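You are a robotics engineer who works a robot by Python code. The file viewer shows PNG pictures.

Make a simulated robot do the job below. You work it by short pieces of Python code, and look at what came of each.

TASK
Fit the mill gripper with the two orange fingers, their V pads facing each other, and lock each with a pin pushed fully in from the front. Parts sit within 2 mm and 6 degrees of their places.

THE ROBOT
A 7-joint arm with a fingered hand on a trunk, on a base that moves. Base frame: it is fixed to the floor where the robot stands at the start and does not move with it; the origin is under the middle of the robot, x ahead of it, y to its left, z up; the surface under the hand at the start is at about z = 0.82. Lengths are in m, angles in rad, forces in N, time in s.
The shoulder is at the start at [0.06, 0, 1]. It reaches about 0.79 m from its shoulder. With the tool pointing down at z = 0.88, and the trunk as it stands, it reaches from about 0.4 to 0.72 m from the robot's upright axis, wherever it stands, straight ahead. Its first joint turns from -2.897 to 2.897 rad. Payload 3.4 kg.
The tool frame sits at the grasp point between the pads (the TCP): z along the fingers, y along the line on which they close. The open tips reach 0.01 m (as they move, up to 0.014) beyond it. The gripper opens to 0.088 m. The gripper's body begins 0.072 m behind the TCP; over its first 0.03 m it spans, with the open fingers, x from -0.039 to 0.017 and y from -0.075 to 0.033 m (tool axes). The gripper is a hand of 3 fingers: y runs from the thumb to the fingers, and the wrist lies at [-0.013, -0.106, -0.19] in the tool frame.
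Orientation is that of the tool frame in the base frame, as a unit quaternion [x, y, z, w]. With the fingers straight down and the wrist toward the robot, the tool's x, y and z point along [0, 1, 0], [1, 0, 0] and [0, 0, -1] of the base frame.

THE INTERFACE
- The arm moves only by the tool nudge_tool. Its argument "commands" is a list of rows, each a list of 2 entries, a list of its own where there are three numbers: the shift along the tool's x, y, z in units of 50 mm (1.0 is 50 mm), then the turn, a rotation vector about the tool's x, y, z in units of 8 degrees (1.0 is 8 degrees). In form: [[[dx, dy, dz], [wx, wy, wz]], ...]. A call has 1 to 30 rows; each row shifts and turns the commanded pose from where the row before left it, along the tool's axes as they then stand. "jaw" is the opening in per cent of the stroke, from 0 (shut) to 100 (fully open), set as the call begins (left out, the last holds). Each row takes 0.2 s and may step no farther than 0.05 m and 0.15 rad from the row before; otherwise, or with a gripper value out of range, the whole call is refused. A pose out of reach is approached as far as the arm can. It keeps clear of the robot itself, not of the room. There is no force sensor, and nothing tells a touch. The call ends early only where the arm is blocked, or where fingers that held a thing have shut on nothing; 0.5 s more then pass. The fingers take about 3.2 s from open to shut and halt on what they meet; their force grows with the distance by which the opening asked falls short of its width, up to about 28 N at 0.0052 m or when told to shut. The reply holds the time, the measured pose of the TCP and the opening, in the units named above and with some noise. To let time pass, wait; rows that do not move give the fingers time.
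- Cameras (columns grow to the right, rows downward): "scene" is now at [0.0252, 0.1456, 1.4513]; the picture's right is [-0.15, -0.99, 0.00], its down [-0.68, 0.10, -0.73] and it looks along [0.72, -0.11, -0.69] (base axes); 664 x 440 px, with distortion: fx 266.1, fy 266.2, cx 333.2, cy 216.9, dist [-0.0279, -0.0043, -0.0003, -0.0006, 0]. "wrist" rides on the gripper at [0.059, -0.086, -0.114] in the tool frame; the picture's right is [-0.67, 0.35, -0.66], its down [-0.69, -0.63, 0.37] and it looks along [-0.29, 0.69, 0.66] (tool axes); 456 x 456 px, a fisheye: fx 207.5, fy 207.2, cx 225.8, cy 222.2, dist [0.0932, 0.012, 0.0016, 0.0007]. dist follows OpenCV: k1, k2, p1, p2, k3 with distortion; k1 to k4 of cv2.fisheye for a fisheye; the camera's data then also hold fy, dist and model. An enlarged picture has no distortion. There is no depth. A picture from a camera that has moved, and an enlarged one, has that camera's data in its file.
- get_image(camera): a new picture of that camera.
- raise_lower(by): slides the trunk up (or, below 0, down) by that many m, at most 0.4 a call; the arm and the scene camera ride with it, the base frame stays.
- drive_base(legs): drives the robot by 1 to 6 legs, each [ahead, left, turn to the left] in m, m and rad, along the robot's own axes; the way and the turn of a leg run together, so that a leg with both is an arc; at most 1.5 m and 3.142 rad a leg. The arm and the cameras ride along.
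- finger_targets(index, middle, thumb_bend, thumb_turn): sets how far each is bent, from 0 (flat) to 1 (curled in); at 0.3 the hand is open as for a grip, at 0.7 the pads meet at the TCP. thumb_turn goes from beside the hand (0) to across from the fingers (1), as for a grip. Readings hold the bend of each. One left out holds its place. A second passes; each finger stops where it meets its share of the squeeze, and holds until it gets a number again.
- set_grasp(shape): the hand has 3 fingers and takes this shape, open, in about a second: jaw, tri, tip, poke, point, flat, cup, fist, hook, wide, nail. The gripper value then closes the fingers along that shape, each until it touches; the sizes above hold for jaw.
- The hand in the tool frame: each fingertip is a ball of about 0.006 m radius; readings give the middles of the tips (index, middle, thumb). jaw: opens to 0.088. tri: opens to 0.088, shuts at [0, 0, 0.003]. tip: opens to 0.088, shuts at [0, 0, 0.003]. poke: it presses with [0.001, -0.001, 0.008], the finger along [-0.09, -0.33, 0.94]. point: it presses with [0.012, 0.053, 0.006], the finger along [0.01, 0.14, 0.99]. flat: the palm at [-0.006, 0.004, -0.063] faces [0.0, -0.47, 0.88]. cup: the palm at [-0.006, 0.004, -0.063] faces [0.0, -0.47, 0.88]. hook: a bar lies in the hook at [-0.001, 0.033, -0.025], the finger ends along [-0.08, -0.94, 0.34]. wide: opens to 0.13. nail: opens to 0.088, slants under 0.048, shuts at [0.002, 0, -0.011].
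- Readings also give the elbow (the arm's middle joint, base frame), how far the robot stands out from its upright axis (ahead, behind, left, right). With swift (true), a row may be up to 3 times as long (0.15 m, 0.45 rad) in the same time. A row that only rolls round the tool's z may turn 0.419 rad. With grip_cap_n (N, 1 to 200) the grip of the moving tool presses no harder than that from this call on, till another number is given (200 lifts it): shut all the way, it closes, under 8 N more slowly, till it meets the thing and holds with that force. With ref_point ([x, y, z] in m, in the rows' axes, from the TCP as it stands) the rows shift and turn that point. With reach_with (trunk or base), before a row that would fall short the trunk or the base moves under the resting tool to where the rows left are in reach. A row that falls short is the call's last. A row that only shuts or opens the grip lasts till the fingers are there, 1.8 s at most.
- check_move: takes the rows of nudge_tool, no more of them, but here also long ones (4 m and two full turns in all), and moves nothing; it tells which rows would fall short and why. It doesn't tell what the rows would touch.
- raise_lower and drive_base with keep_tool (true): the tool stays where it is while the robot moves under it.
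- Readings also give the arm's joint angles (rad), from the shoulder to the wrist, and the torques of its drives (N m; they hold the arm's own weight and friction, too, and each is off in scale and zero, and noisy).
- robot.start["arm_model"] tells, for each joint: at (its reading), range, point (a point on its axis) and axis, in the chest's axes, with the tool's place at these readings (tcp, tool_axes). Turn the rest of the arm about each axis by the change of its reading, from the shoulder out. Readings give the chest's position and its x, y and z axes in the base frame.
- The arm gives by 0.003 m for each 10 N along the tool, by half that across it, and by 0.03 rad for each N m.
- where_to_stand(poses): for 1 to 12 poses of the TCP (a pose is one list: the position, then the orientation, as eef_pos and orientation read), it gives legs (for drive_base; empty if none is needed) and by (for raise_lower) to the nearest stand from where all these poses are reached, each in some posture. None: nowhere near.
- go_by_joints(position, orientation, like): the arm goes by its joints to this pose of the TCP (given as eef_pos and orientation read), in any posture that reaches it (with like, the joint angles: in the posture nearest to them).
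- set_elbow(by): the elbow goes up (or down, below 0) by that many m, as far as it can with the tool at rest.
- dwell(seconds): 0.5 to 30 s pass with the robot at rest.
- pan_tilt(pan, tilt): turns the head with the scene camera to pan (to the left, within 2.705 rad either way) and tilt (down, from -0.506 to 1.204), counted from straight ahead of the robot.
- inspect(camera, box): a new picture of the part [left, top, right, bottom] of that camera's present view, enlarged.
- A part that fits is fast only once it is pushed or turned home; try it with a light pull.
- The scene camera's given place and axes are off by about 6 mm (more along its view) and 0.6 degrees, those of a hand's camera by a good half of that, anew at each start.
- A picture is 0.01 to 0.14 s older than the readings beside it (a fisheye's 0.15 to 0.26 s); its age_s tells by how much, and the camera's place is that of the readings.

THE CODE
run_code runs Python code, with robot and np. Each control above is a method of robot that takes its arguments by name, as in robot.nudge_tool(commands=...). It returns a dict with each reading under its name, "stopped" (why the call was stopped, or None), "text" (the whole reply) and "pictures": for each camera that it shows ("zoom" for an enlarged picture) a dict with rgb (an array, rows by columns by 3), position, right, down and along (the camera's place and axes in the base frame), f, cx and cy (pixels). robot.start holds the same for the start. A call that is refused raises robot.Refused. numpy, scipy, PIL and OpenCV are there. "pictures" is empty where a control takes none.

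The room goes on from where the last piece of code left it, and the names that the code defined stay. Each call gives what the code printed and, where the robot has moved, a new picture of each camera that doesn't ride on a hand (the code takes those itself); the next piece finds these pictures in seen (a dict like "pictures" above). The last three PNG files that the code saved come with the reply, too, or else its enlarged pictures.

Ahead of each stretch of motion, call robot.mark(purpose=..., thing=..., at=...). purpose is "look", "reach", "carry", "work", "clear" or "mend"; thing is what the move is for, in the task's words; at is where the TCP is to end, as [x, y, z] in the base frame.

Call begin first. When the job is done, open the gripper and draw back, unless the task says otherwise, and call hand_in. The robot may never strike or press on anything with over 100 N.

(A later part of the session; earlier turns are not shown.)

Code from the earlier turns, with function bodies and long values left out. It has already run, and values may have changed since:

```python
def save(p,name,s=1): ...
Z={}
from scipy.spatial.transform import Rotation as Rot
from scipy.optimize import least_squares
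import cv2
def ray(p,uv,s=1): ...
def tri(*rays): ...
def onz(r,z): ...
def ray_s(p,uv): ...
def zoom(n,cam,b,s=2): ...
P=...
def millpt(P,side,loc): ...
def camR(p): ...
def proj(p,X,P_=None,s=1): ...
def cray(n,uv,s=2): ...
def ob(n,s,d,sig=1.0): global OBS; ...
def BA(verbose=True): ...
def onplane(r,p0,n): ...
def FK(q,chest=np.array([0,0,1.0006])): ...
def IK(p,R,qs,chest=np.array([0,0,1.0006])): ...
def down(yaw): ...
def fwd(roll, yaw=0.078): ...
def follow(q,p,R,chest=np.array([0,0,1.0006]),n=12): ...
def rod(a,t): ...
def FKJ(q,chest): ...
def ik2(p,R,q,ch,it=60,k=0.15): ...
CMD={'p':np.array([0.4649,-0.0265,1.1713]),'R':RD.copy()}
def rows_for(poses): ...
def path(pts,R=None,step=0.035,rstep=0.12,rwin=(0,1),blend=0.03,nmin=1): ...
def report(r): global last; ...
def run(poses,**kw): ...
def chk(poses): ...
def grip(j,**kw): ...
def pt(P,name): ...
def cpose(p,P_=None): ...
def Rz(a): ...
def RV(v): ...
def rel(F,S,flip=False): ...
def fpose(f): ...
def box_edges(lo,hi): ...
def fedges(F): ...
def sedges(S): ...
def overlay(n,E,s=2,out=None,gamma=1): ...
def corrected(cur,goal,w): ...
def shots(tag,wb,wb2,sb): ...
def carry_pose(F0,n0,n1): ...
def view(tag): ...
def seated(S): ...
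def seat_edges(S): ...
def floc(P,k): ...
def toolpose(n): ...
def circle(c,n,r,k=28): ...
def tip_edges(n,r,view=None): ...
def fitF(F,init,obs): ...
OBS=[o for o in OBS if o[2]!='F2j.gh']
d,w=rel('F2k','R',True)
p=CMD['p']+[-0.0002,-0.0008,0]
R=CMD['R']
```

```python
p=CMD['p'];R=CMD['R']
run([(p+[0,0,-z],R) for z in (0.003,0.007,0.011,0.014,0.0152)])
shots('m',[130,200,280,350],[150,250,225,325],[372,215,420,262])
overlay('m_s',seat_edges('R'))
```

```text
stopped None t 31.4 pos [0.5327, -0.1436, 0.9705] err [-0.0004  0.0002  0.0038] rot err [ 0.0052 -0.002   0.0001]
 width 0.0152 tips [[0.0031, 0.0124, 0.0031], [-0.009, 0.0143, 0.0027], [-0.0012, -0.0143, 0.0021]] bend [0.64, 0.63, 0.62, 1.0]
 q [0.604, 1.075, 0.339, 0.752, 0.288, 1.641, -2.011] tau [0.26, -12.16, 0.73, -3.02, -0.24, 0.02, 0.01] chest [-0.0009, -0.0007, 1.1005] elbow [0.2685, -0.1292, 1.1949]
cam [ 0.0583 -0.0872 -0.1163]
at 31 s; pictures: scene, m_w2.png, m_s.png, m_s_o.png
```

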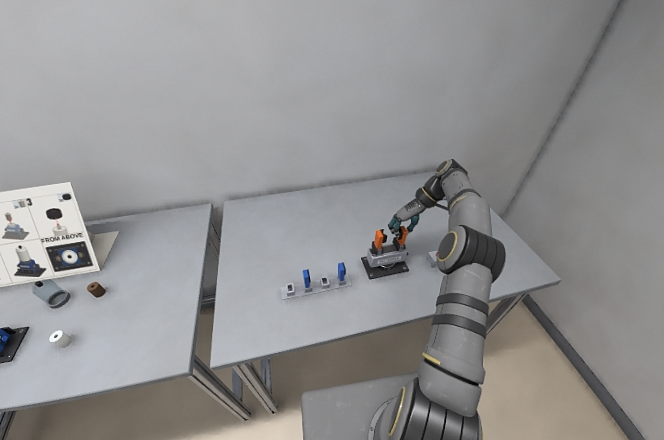

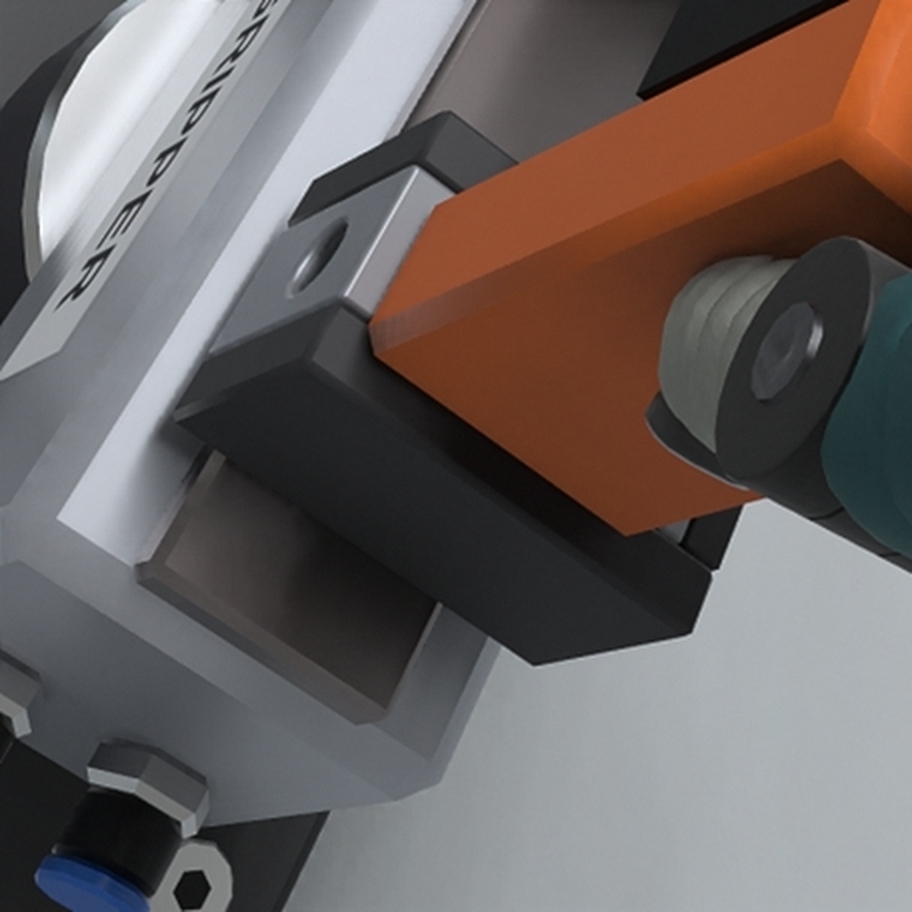

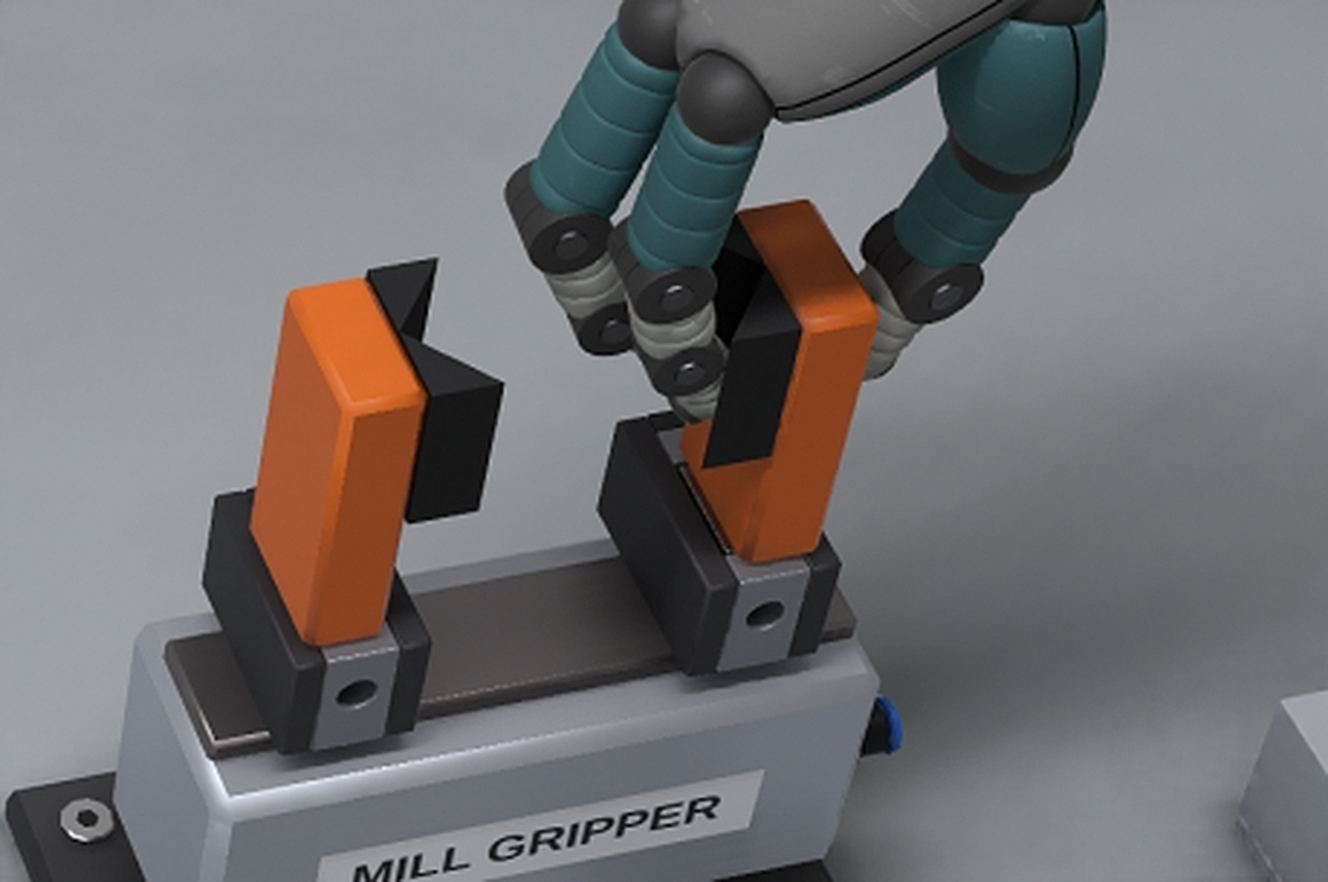

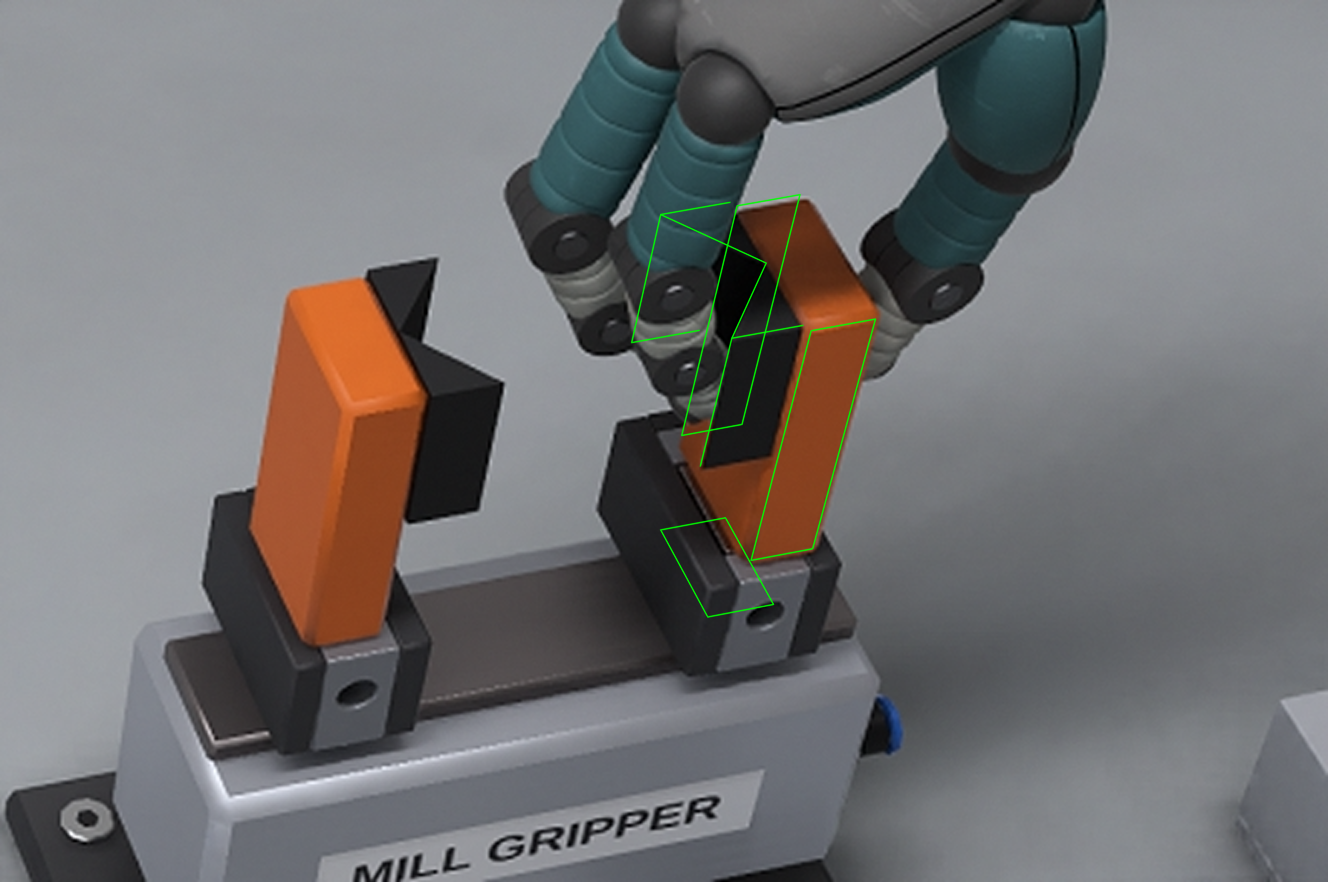

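```python
Rm=Rz(P['mill'][3])
x,e=tri(cray('m_w2',(57,518)),cray('sock',(1219,560)));print('body corner',(x-pt(P,'R.h'))@Rm,e)
x,e=tri(cray('e_w',(42,461)),cray('sock',(270,732)),cray('wsock',(17,363)));print('body corner',(x-pt(P,'L.h'))@Rm,e)
def redmask(p):
    a=p['rgb'].astype(float);return (a[...,0]-np.maximum(a[...,1],a[...,2]))/(a[...,0]+20)
def outline(n,near,th=0.3):
    m=cv2.resize(redmask(Z[n]),None,fx=2,fy=2,interpolation=cv2.INTER_CUBIC)
    cs,_=cv2.findContours((m>th).astype(np.uint8),cv2.RETR_EXTERNAL,cv2.CHAIN_APPROX_NONE)
    cs=[c[:,0] for c in cs if len(c)>60];u=proj(Z[n],near,s=2)
    return min(cs,key=lambda c:np.linalg.norm(c.mean(0)-u)).astype(float)
TH=np.linspace(0,2*np.pi,72,endpoint=False);DIRS=np.c_[np.cos(TH[::3]),np.sin(TH[::3])]
def headpts(top,ax,r,h,b=0.001):
    ax=ax/np.linalg.norm(ax);a=np.cross(ax,[0.1,0.9,0.2]);a/=np.linalg.norm(a);c=np.cross(ax,a);ring=np.outer(np.cos(TH),a)+np.outer(np.sin(TH),c)
    return np.concatenate([top+ax*z+ring*rr for z,rr in((0,r-b),(b,r),(h-b,r),(h,r-b))])
def fithead(ns,x0,free=True):
    Cs=[outline(n,x0[:3]-[0,0,0.008]) for n in ns]
    def res(x):
        y=np.r_[x,x0[len(x):]];X=headpts(y[:3],np.array([y[3],y[4],-1]),y[5],y[6])
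        return np.concatenate([((proj(Z[n],X,s=2)@DIRS.T).max(0)-(c@DIRS.T).max(0)-0.4)/2 for n,c in zip(ns,Cs)])
    o=least_squares(res,x0[:free],x_scale=0.001);print(o.x,o.fun.std());return o.x
fithead(['g_pins','wpins','a_pins'],np.r_[P['p1'],0,0,0.008,0.016],7);fithead(['g_pins','wpins','a_pins'],np.r_[P['p2'],0,0,0.008,0.016],7)
print(P['blk'],P['bd'],(P['p2']-P['blk'][:3])@Rz(P['blk'][3]),P['f2'])
ch=np.array([0,0,1.1003]);qn=np.array(last['joint angles'])
for S,pin in(('L','p1'),('R','p2')):
  pre=pt(P,S+'.h')+Rm@[-0.06,0,0]
  for roll in (100,120):
    ins=[ik2(pre,fwd(np.radians(roll),0.081),np.array(s),ch) for s in([1,.8,.3,2.2,-1.6,-1.15,-1.6],[1,.8,.3,2.2,1.55,1.15,1.55])]
    print(S,roll,[(q.round(2),round(e,3)) for q,e,_ in ins])
    for yaw in(-40,-20,10,45):
        qp,e,_=ik2(P[pin]+[0,0,0.05],down(np.radians(yaw)),np.array([.6,.8,0,1.4,.3,.7,-.7]),ch)
        out=[]
        for q,_,_ in ins:
            T=[FKJ(qp+(q-qp)*a,ch) for a in np.linspace(0,1,20)]
            out.append((round(sum(np.linalg.norm(Rot.from_matrix(a[1].T@b[1]).as_rotvec()) for a,b in zip(T,T[1:])),2),round(np.abs(q-qp).sum(),2)))
        print('   ',yaw,qp.round(2),round(e,3),out)
```

```text
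body corner [-0.0028 -0.0213 -0.0168] [0.0002, 0.0002]
body corner [-0.0041  0.0226 -0.0153] [0.0012, 0.0008, 0.0008]
[ 0.5194 -0.2861  0.8718 -0.0122  0.0262  0.0078  0.017 ] 0.3189243824367169
[ 0.513  -0.3678  0.8715 -0.0201  0.1011  0.0079  0.017 ] 0.3504211871776623
[ 0.4976 -0.2632  0.8552  0.0834] [0.0395 0.0996 0.0335] [ 0.0067 -0.105   0.0161] [0.5544 0.1789 0.8973 0.6435]
L 100 [(array([ 1.12,  0.88,  0.35,  2.18, -1.65, -1.21, -1.58]), np.float64(0.0)), (array([1.22, 0.91, 0.45, 2.18, 1.43, 1.13, 1.57]), np.float64(0.0))]
    -40 [ 0.28  0.65 -0.34  1.68  0.37  0.22 -0.13] 0.0 [(np.float64(3.0), np.float64(7.16)), (np.float64(3.63), np.float64(6.18))]
    -20 [ 0.71  0.64  0.1   1.64  0.47  0.26 -0.72] 0.0 [(np.float64(2.75), np.float64(5.87)), (np.float64(3.9), np.float64(5.78))]
    10 [ 0.97  0.79  0.35  1.43  0.47  0.6  -1.29] 0.0 [(np.float64(2.58), np.float64(5.19)), (np.float64(4.25), np.float64(5.56))]
    45 [ 0.98  1.08  0.48  0.96  0.25  1.14 -1.64] 0.0 [(np.float64(2.52), np.float64(6.0)), (np.float64(4.58), np.float64(6.06))]
L 120 [(array([ 1.01,  0.71,  0.29,  2.29, -1.52, -1.06, -1.84]), np.float64(0.0)), (array([1.13, 0.74, 0.41, 2.29, 1.57, 0.99, 1.3 ]), np.float64(0.0))]
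    -40 [ 0.28  0.65 -0.34  1.68  0.37  0.22 -0.13] 0.0 [(np.float64(3.17), np.float64(6.92)), (np.float64(3.36), np.float64(5.7))]
    -20 [ 0.71  0.64  0.1   1.64  0.47  0.26 -0.72] 0.0 [(np.float64(2.91), np.float64(5.64)), (np.float64(3.62), np.float64(5.3))]
    10 [ 0.97  0.79  0.35  1.43  0.47  0.6  -1.29] 0.0 [(np.float64(2.69), np.float64(5.24)), (np.float64(3.98), np.float64(5.19))]
    45 [ 0.98  1.08  0.48  0.96  0.25  1.14 -1.64] 0.0 [(np.float64(2.53), np.float64(6.09)), (np.float64(4.34), np.float64(6.3))]
R 100 [(array([ 1.15,  0.92,  0.27,  1.96, -1.79, -1.3 , -1.39]), np.float64(0.0)), (array([1.26, 0.95, 0.39, 1.96, 1.28, 1.22, 1.77]), np.float64(0.0))]
    -40 [ 0.55  0.77 -0.22  1.43  0.41  0.32 -0.31] 0.0 [(np.float64(2.98), np.float64(6.66)), (np.float64(3.67), np.float64(5.86))]
    -20 [ 0.84  0.81  0.09  1.35  0.48  0.43 -0.83] 0.0 [(np.float64(2.83), np.float64(5.77)), (np.float64(3.94), np.float64(5.64))]
    10 [ 1.    1.    0.29  1.04  0.43  0.83 -1.3 ] 0.0 [(np.float64(2.76), np.float64(5.59)), (np.float64(4.27), np.float64(5.64))]
    45 [ 0.87  1.54  0.38  0.03  0.24  1.61 -1.62] 0.035 [(np.float64(2.95), np.float64(8.1)), (np.float64(4.59), np.float64(7.72))]
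R 120 [(array([ 1.04,  0.77,  0.19,  2.07, -1.71, -1.15, -1.66]), np.float64(0.0)), (array([1.16, 0.79, 0.31, 2.07, 1.38, 1.08, 1.49]), np.float64(0.0))]
    -40 [ 0.55  0.77 -0.22  1.43  0.41  0.32 -0.31] 0.0 [(np.float64(3.17), np.float64(6.48)), (np.float64(3.38), np.float64(5.31))]
    -20 [ 0.84  0.81  0.09  1.35  0.48  0.43 -0.83] 0.0 [(np.float64(2.99), np.float64(5.66)), (np.float64(3.64), np.float64(5.14))]
    10 [ 1.    1.    0.29  1.04  0.43  0.83 -1.3 ] 0.0 [(np.float64(2.85), np.float64(5.87)), (np.float64(3.99), np.float64(5.42))]
    45 [ 0.87  1.54  0.38  0.03  0.24  1.61 -1.62] 0.035 [(np.float64(2.91), np.float64(7.91)), (np.float64(4.35), np.float64(7.92))]
at 31 s; pictures: none, as the robot has not moved
```

```python
robot.mark(purpose='clear',thing='second orange finger',at=(CMD['p']+[0,0,0.045]).tolist())
grip(40)
Rp=down(np.radians(20));g=np.array([0.5195,-0.2857,0.8718-0.005])+Rp@[0.0015,-0.001,0]
p=CMD['p']
ps=path([p+[0,0,0.062],[g[0],g[1]+0.02,1.0],g+[0,0,0.04]],Rp,rwin=(0.14,0.92),blend=0.025,step=0.035,rstep=0.14)
if chk(ps):
    robot.mark(purpose='reach',thing='first pin in the block',at=g.tolist())
    run(ps)
    W=robot.get_image(camera='wrist')['pictures']['wrist'];save(W,'w.png',2)
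    zoom('n_w','wrist',[160,215,280,335],2)
```

```text
stopped None t 32.5 pos [0.5328, -0.1426, 0.966] err [-0.0003  0.0012 -0.0007] rot err [ 0.0052 -0.      0.0001]
 width 0.0343 tips [[0.0041, 0.0235, 0.0032], [-0.0092, 0.0235, 0.0032], [-0.0001, -0.024, 0.001]] bend [0.54, 0.54, 0.56, 1.0]
 q [0.604, 1.077, 0.337, 0.757, 0.286, 1.635, -2.012] tau [0.04, -14.7, 1.49, -4.83, 0.34, 0.27, 0.02] chest [-0.0006, -0.0008, 1.1003] elbow [0.2666, -0.1308, 1.193]
14 every row is in reach
fingertips at the last pose, as now bent (base frame): [[0.539, -0.273, 0.904], [0.544, -0.285, 0.904], [0.496, -0.293, 0.905]]
stopped None t 35.8 pos [0.5169, -0.2853, 0.9081] err [-0.0011 -0.0007  0.0013] rot err [-0.0021  0.0039  0.0063]
 width 0.0366 tips [[0.0042, 0.0239, 0.0022], [-0.0092, 0.0235, 0.0032], [-0.0001, -0.024, 0.001]] bend [0.54, 0.54, 0.53, 1.0]
 q [0.887, 0.859, 0.218, 1.33, 0.606, 0.761, -1.524] tau [0.43, -13.26, 1.32, -4.92, 0.28, -0.05, -0.01] chest [-0.0008, -0.0009, 1.1003] elbow [0.2061, -0.1661, 1.2444]
at 36 s; pictures: scene, w.png, n_w.png
```

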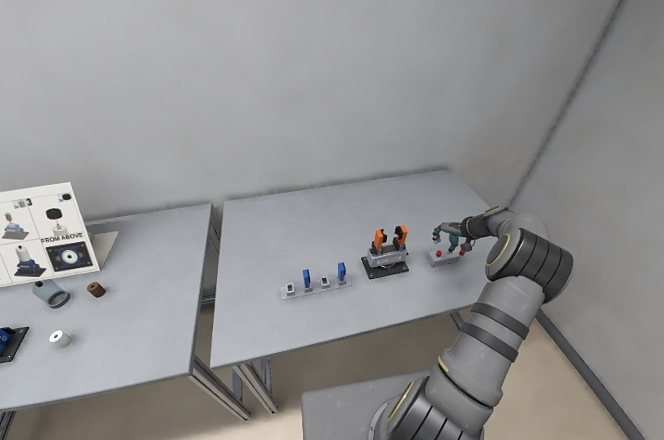

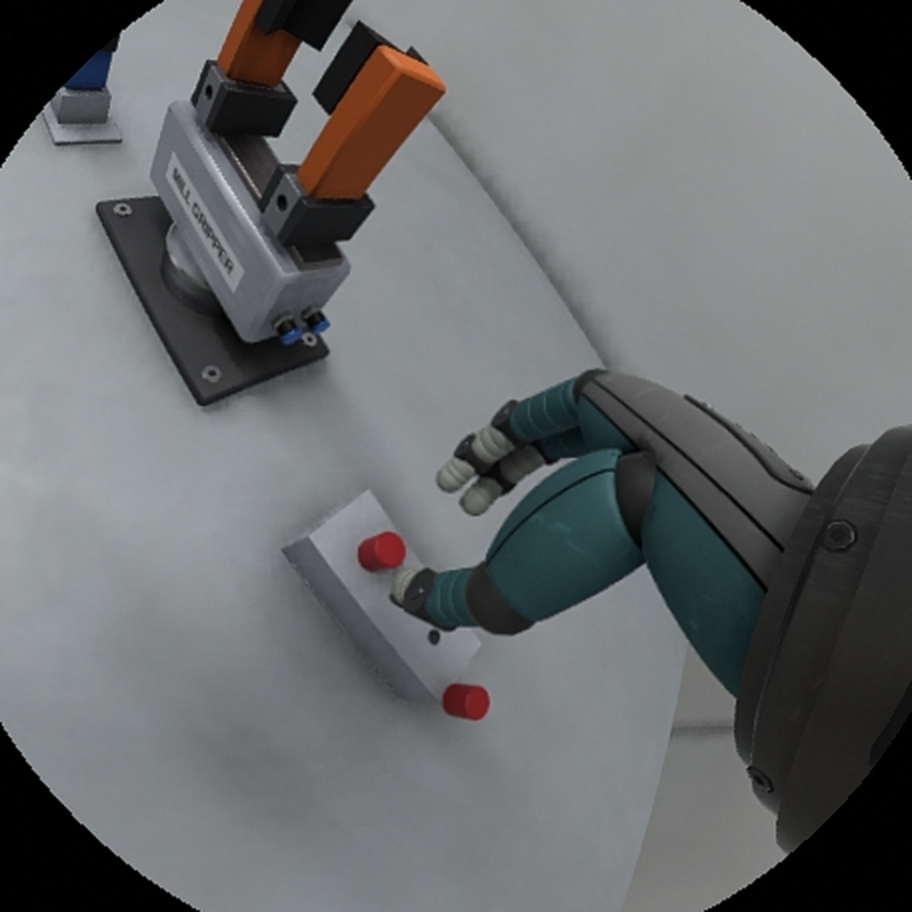

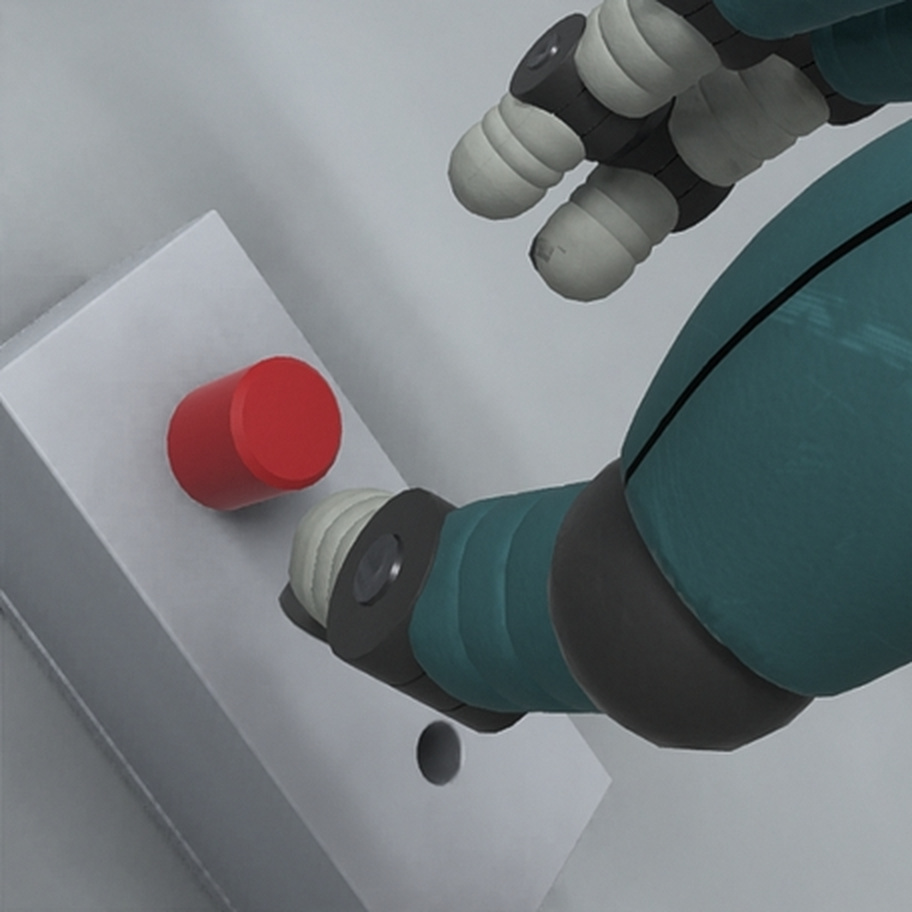

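```python
zoom('n_w2','wrist',[190,305,255,370],2);zoom('n_w3','wrist',[50,85,170,205],2);zoom('n_s','scene',[420,225,478,272],2)
view('n')
for n,ks in (('n_w2',['blk.fr','blk.br','h2','p2']),('n_w3',['sFL','sFR','R.h']),('n_s',['blk.fl','blk.bl','blk.br','p1'])):
    print(n,{k:proj(Z[n],pt(P,k),s=2).round().tolist() for k in ks})
```

```text
n_w2 {'blk.fr': [439.0, 624.0], 'blk.br': [672.0, 215.0], 'h2': [395.0, 165.0], 'p2': [662.0, 615.0]}
n_w3 {'sFL': [141.0, 211.0], 'sFR': [544.0, 772.0], 'R.h': [715.0, 284.0]}
n_s {'blk.fl': [389.0, 677.0], 'blk.bl': [280.0, 506.0], 'blk.br': [771.0, 408.0], 'p1': [480.0, 507.0]}
at 36 s; pictures: n_w2.png, n_w3.png, n_s.png
```

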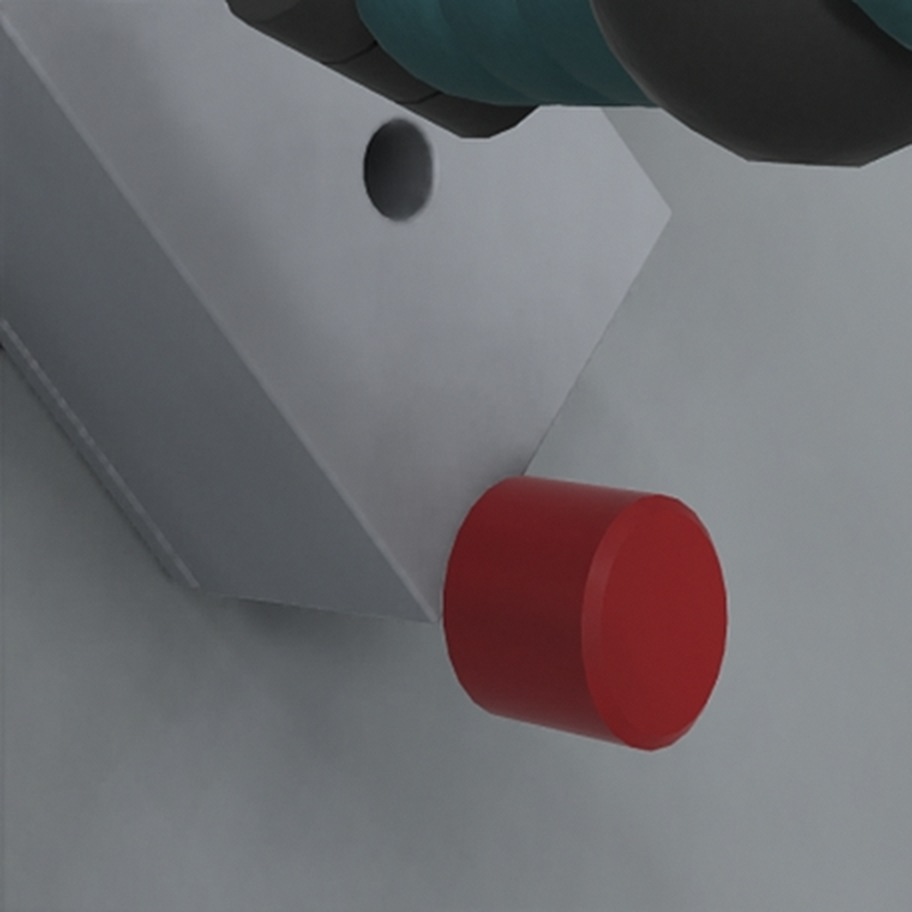

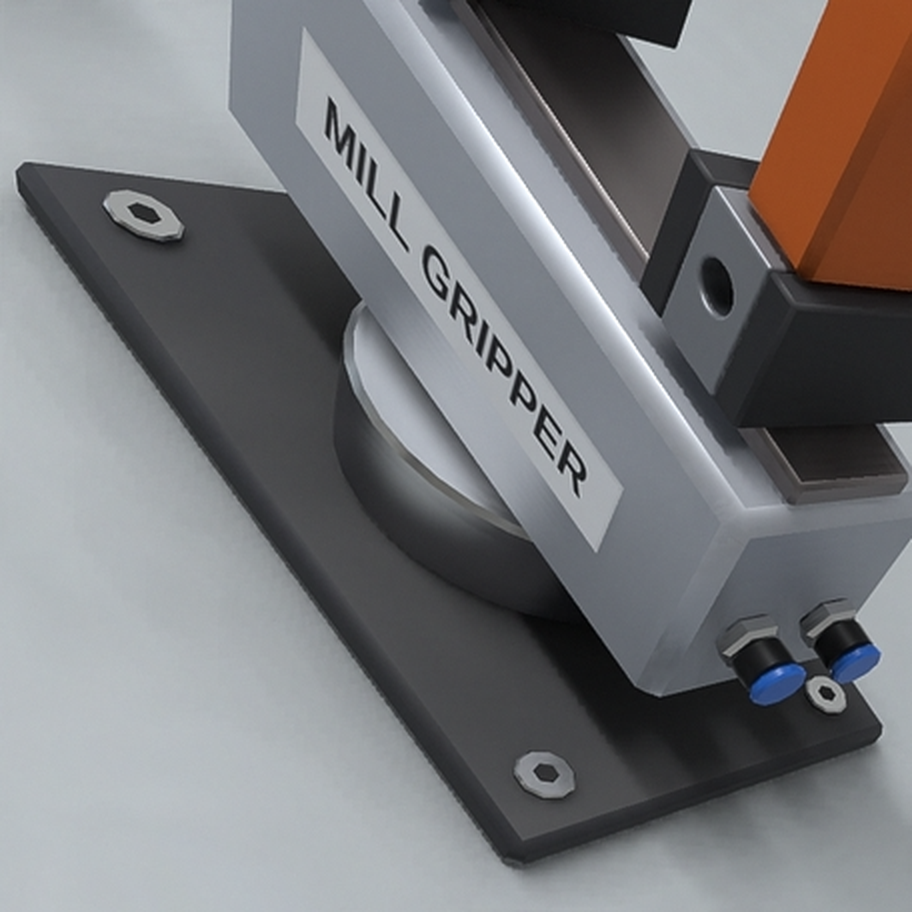

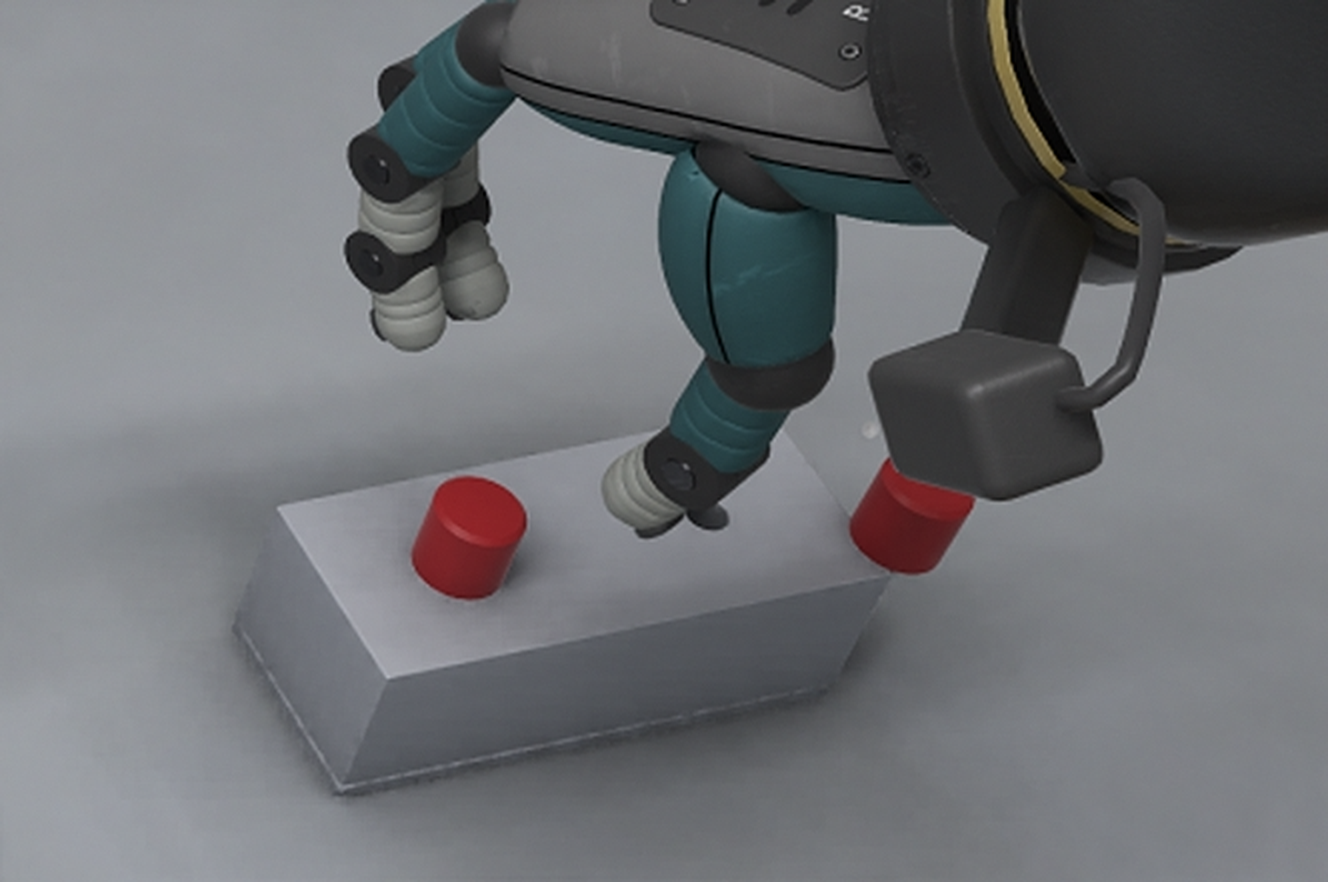

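```python
ob('n_w2',2,{'blk.fr':(438,622),'blk.br':(672,212),'h2':(398,170),'p2':(662,620)})
ob('n_w3',2,{'sFL':(143,214),'sFR':(546,773),'R.h':(716,287)})
ob('n_w',2,{'blk.bl':(214,209),'p1':(292,419)})
ob('n_s',2,{'blk.fl':(387,680),'blk.bl':(278,508),'p1':(479,508)})
BA(False)
for k in ('scene','wrist','vn','mill','p1','p2'): print(k,P[k])
h1=fithead(['g_pins','wpins','a_pins','n_w','n_s'],np.r_[P['p1'],0,0,0.008,0.016],7);h2=fithead(['g_pins','wpins','a_pins','n_w2','a_spin2'],np.r_[P['p2'],0,0,0.008,0.016],7)
t,R=toolpose('n_w');print(t-CMD['p'])
for a,b in(((496,171),(412,318)),((583,250),(475,286))):
    x,e=tri(cray('n_w',a),cray('n_s',b));print('tip',(x-t)@R,e)
print('pin',(h1[:3]-t)@R,(P['p1']-t)@R)
overlay('n_w',tip_edges('n_w',last));overlay('n_s',tip_edges('n_w',last,'n_s'))
```

```text
rms 0.7129769363194007 [('j_w2', 'R.ibr', array([2.9, 1.5])), ('c_w2', 'L.ibl', array([ 1.8, -2.6])), ('c_w', 'F1c.rb', array([-2.7,  1.3])), ('j_w2', 'R.br', array([-2.1, -2. ]))]
scene [ 0.0016  0.0002 -0.0054  0.0033 -0.0012  0.0015]
wrist [-0.0009 -0.0031  0.0044  0.0061 -0.0005  0.0022]
vn [-0.     -0.0002 -0.0002 -0.0001 -0.0006 -0.0001]
mill [ 0.5352 -0.109   0.9275  0.0811]
p1 [ 0.5193 -0.2856  0.8717]
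p2 [ 0.513  -0.3674  0.8712]
[ 0.5193 -0.2858  0.8719 -0.0058  0.012   0.0079  0.017 ] 0.36873394934555004
[ 0.513  -0.3677  0.8716 -0.0218  0.0958  0.0079  0.0171] 0.46920559196786715
[-0.0016 -0.0004  0.0007]
tip [0.0054 0.0241 0.0025] [0.0002, 0.0002]
tip [-0.0085  0.0235  0.0011] [0.0003, 0.0003]
pin [-0.0018  0.0025  0.0356] [-0.0016  0.0027  0.0358]
at 36 s; pictures: n_w_o.png, n_s_o.png
```

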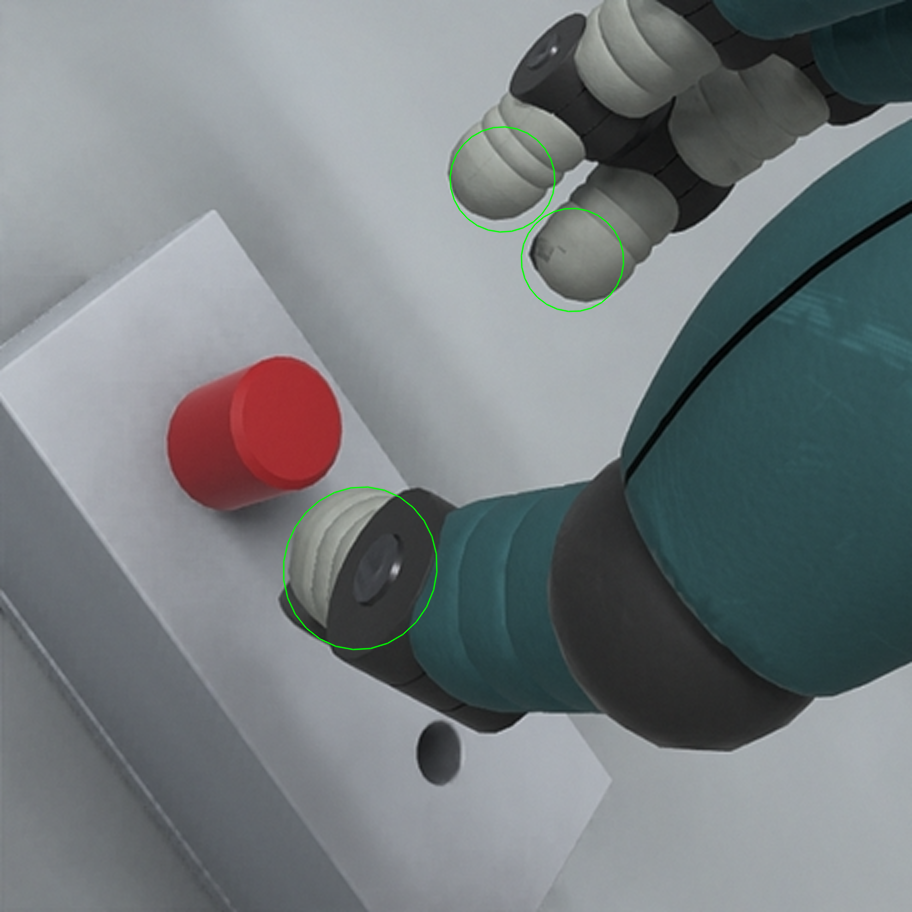

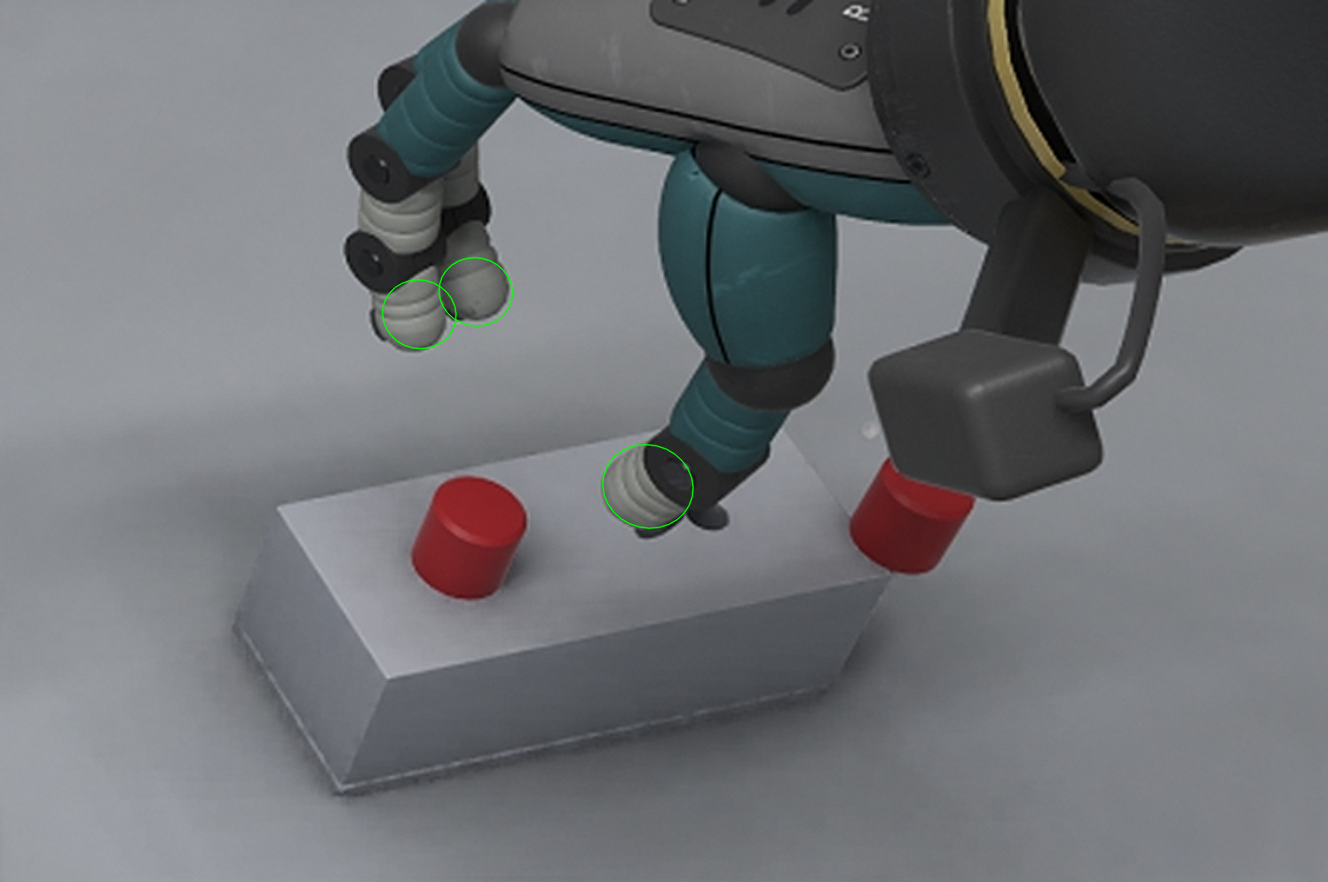

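```python
g=CMD['p']+CMD['R']@[-0.0002,0.0009,0.0398]
robot.mark(purpose='reach',thing='first pin in the block',at=g.tolist())
run(path([g],step=0.015),jaw=32)
zoom('o_w','wrist',[180,215,280,315],2);zoom('o_s','scene',[420,228,470,270],2)
t,R=toolpose('o_w');print(t-CMD['p'],'pin',(h1[:3]-t)@R)
overlay('o_w',circle(h1[:3],[0,0,1],0.007))
```

```text
stopped None t 37.1 pos [0.5197, -0.2846, 0.8674] err [ 0.0007 -0.0001  0.0004] rot err [-0.0021  0.0039  0.0063]
 width 0.0284 tips [[0.0049, 0.0198, 0.0032], [-0.0089, 0.0201, 0.0032], [0.0006, -0.0199, 0.0013]] bend [0.57, 0.58, 0.57, 1.0]
 q [0.892, 0.958, 0.234, 1.299, 0.614, 0.703, -1.574] tau [0.57, -13.58, 1.78, -4.43, 0.3, -0.03, -0.03] chest [-0.0008, -0.001, 1.1003] elbow [0.2106, -0.1759, 1.2219]
[ 0.0015 -0.0008 -0.    ] pin [-0.0001 -0.0013 -0.0049]
at 37 s; pictures: scene, o_w.png, o_s.png, o_w_o.png
```

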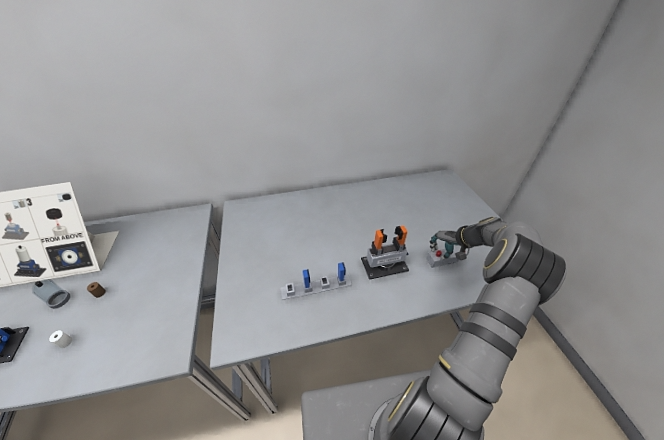

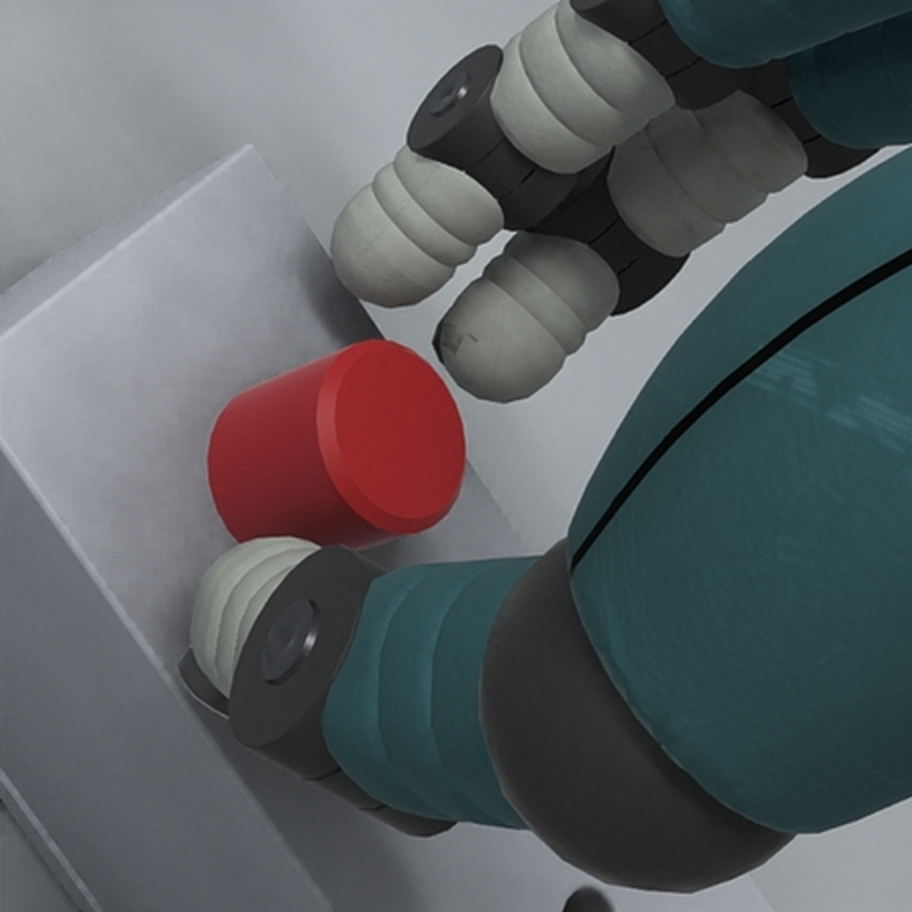

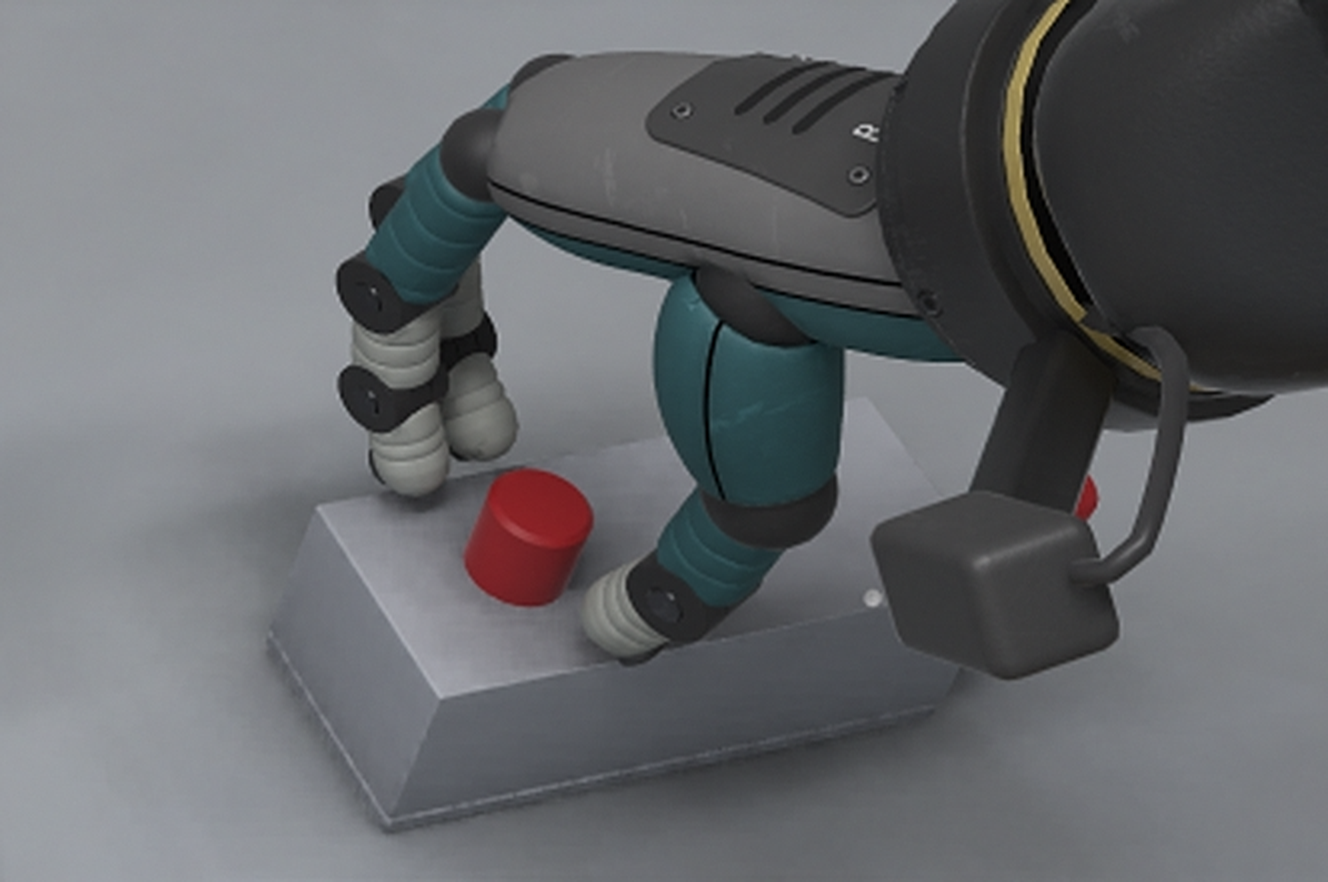

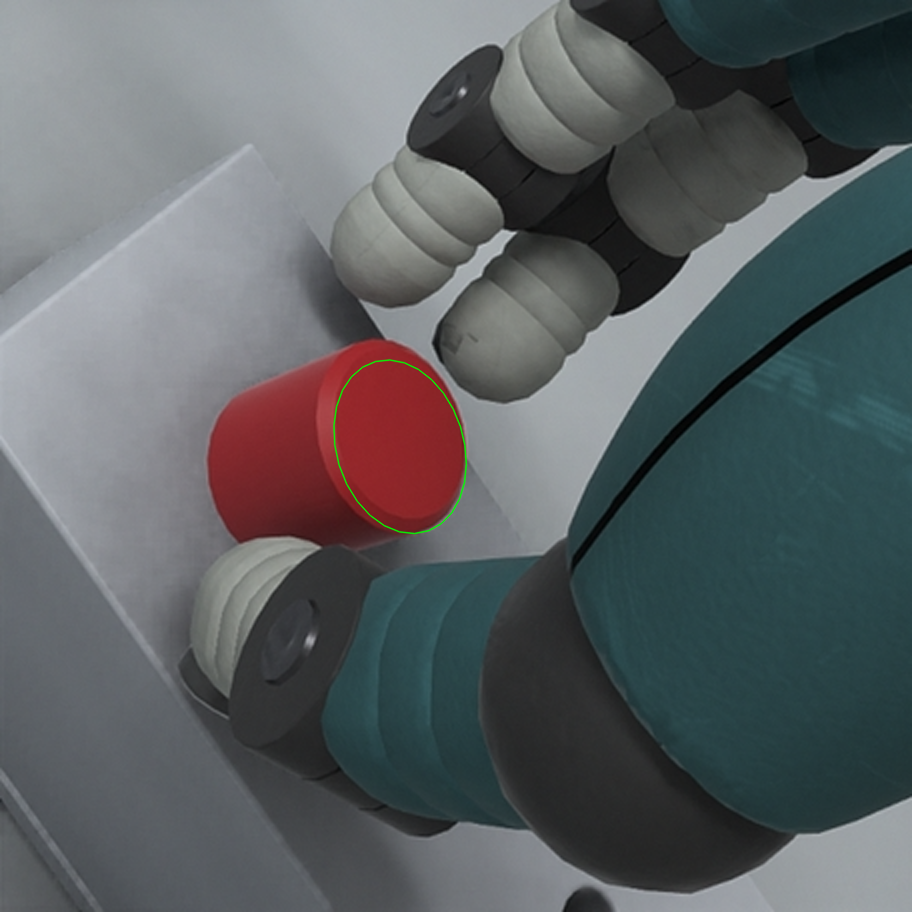

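```python
def intool(n,uv,z):
    t,R=toolpose(n);o,d=cray(n,uv);o=(o-t)@R;d=d@R;return o+d*(z-o[2])/d[2]
x=intool('o_w',(399,432),-0.0047);print(x)
sh=np.array([x[0]+0.001,x[1]-0.001,0]);print(sh)
assert np.linalg.norm(sh)<0.004
p=CMD['p']+CMD['R']@sh*0.85
run([(p,CMD['R'])]*6,jaw=0,grip_cap_n=20)
zoom('p_w','wrist',[180,215,280,315],2);zoom('p_s','scene',[420,228,470,270],2);
```

```text
[ 0.0005 -0.0003 -0.0047]
[ 0.0015 -0.0013  0.    ]
stopped None t 38.9 pos [0.5187, -0.281, 0.8673] err [0.0012 0.0027 0.0003] rot err [0.0018 0.0061 0.0047]
 width 0.0079 tips [[0.0051, 0.0035, 0.0007], [-0.0094, 0.0105, 0.0038], [0.0014, -0.0084, 0.001]] bend [0.72, 0.65, 0.65, 1.0]
 q [0.895, 0.951, 0.239, 1.318, 0.618, 0.696, -1.58] tau [1.21, -15.98, 0.42, -6.77, 0.29, -1.22, -0.2] chest [-0.0006, 0.0002, 1.099] elbow [0.2066, -0.1732, 1.2219]
at 39 s; pictures: scene, p_w.png, p_s.png
```

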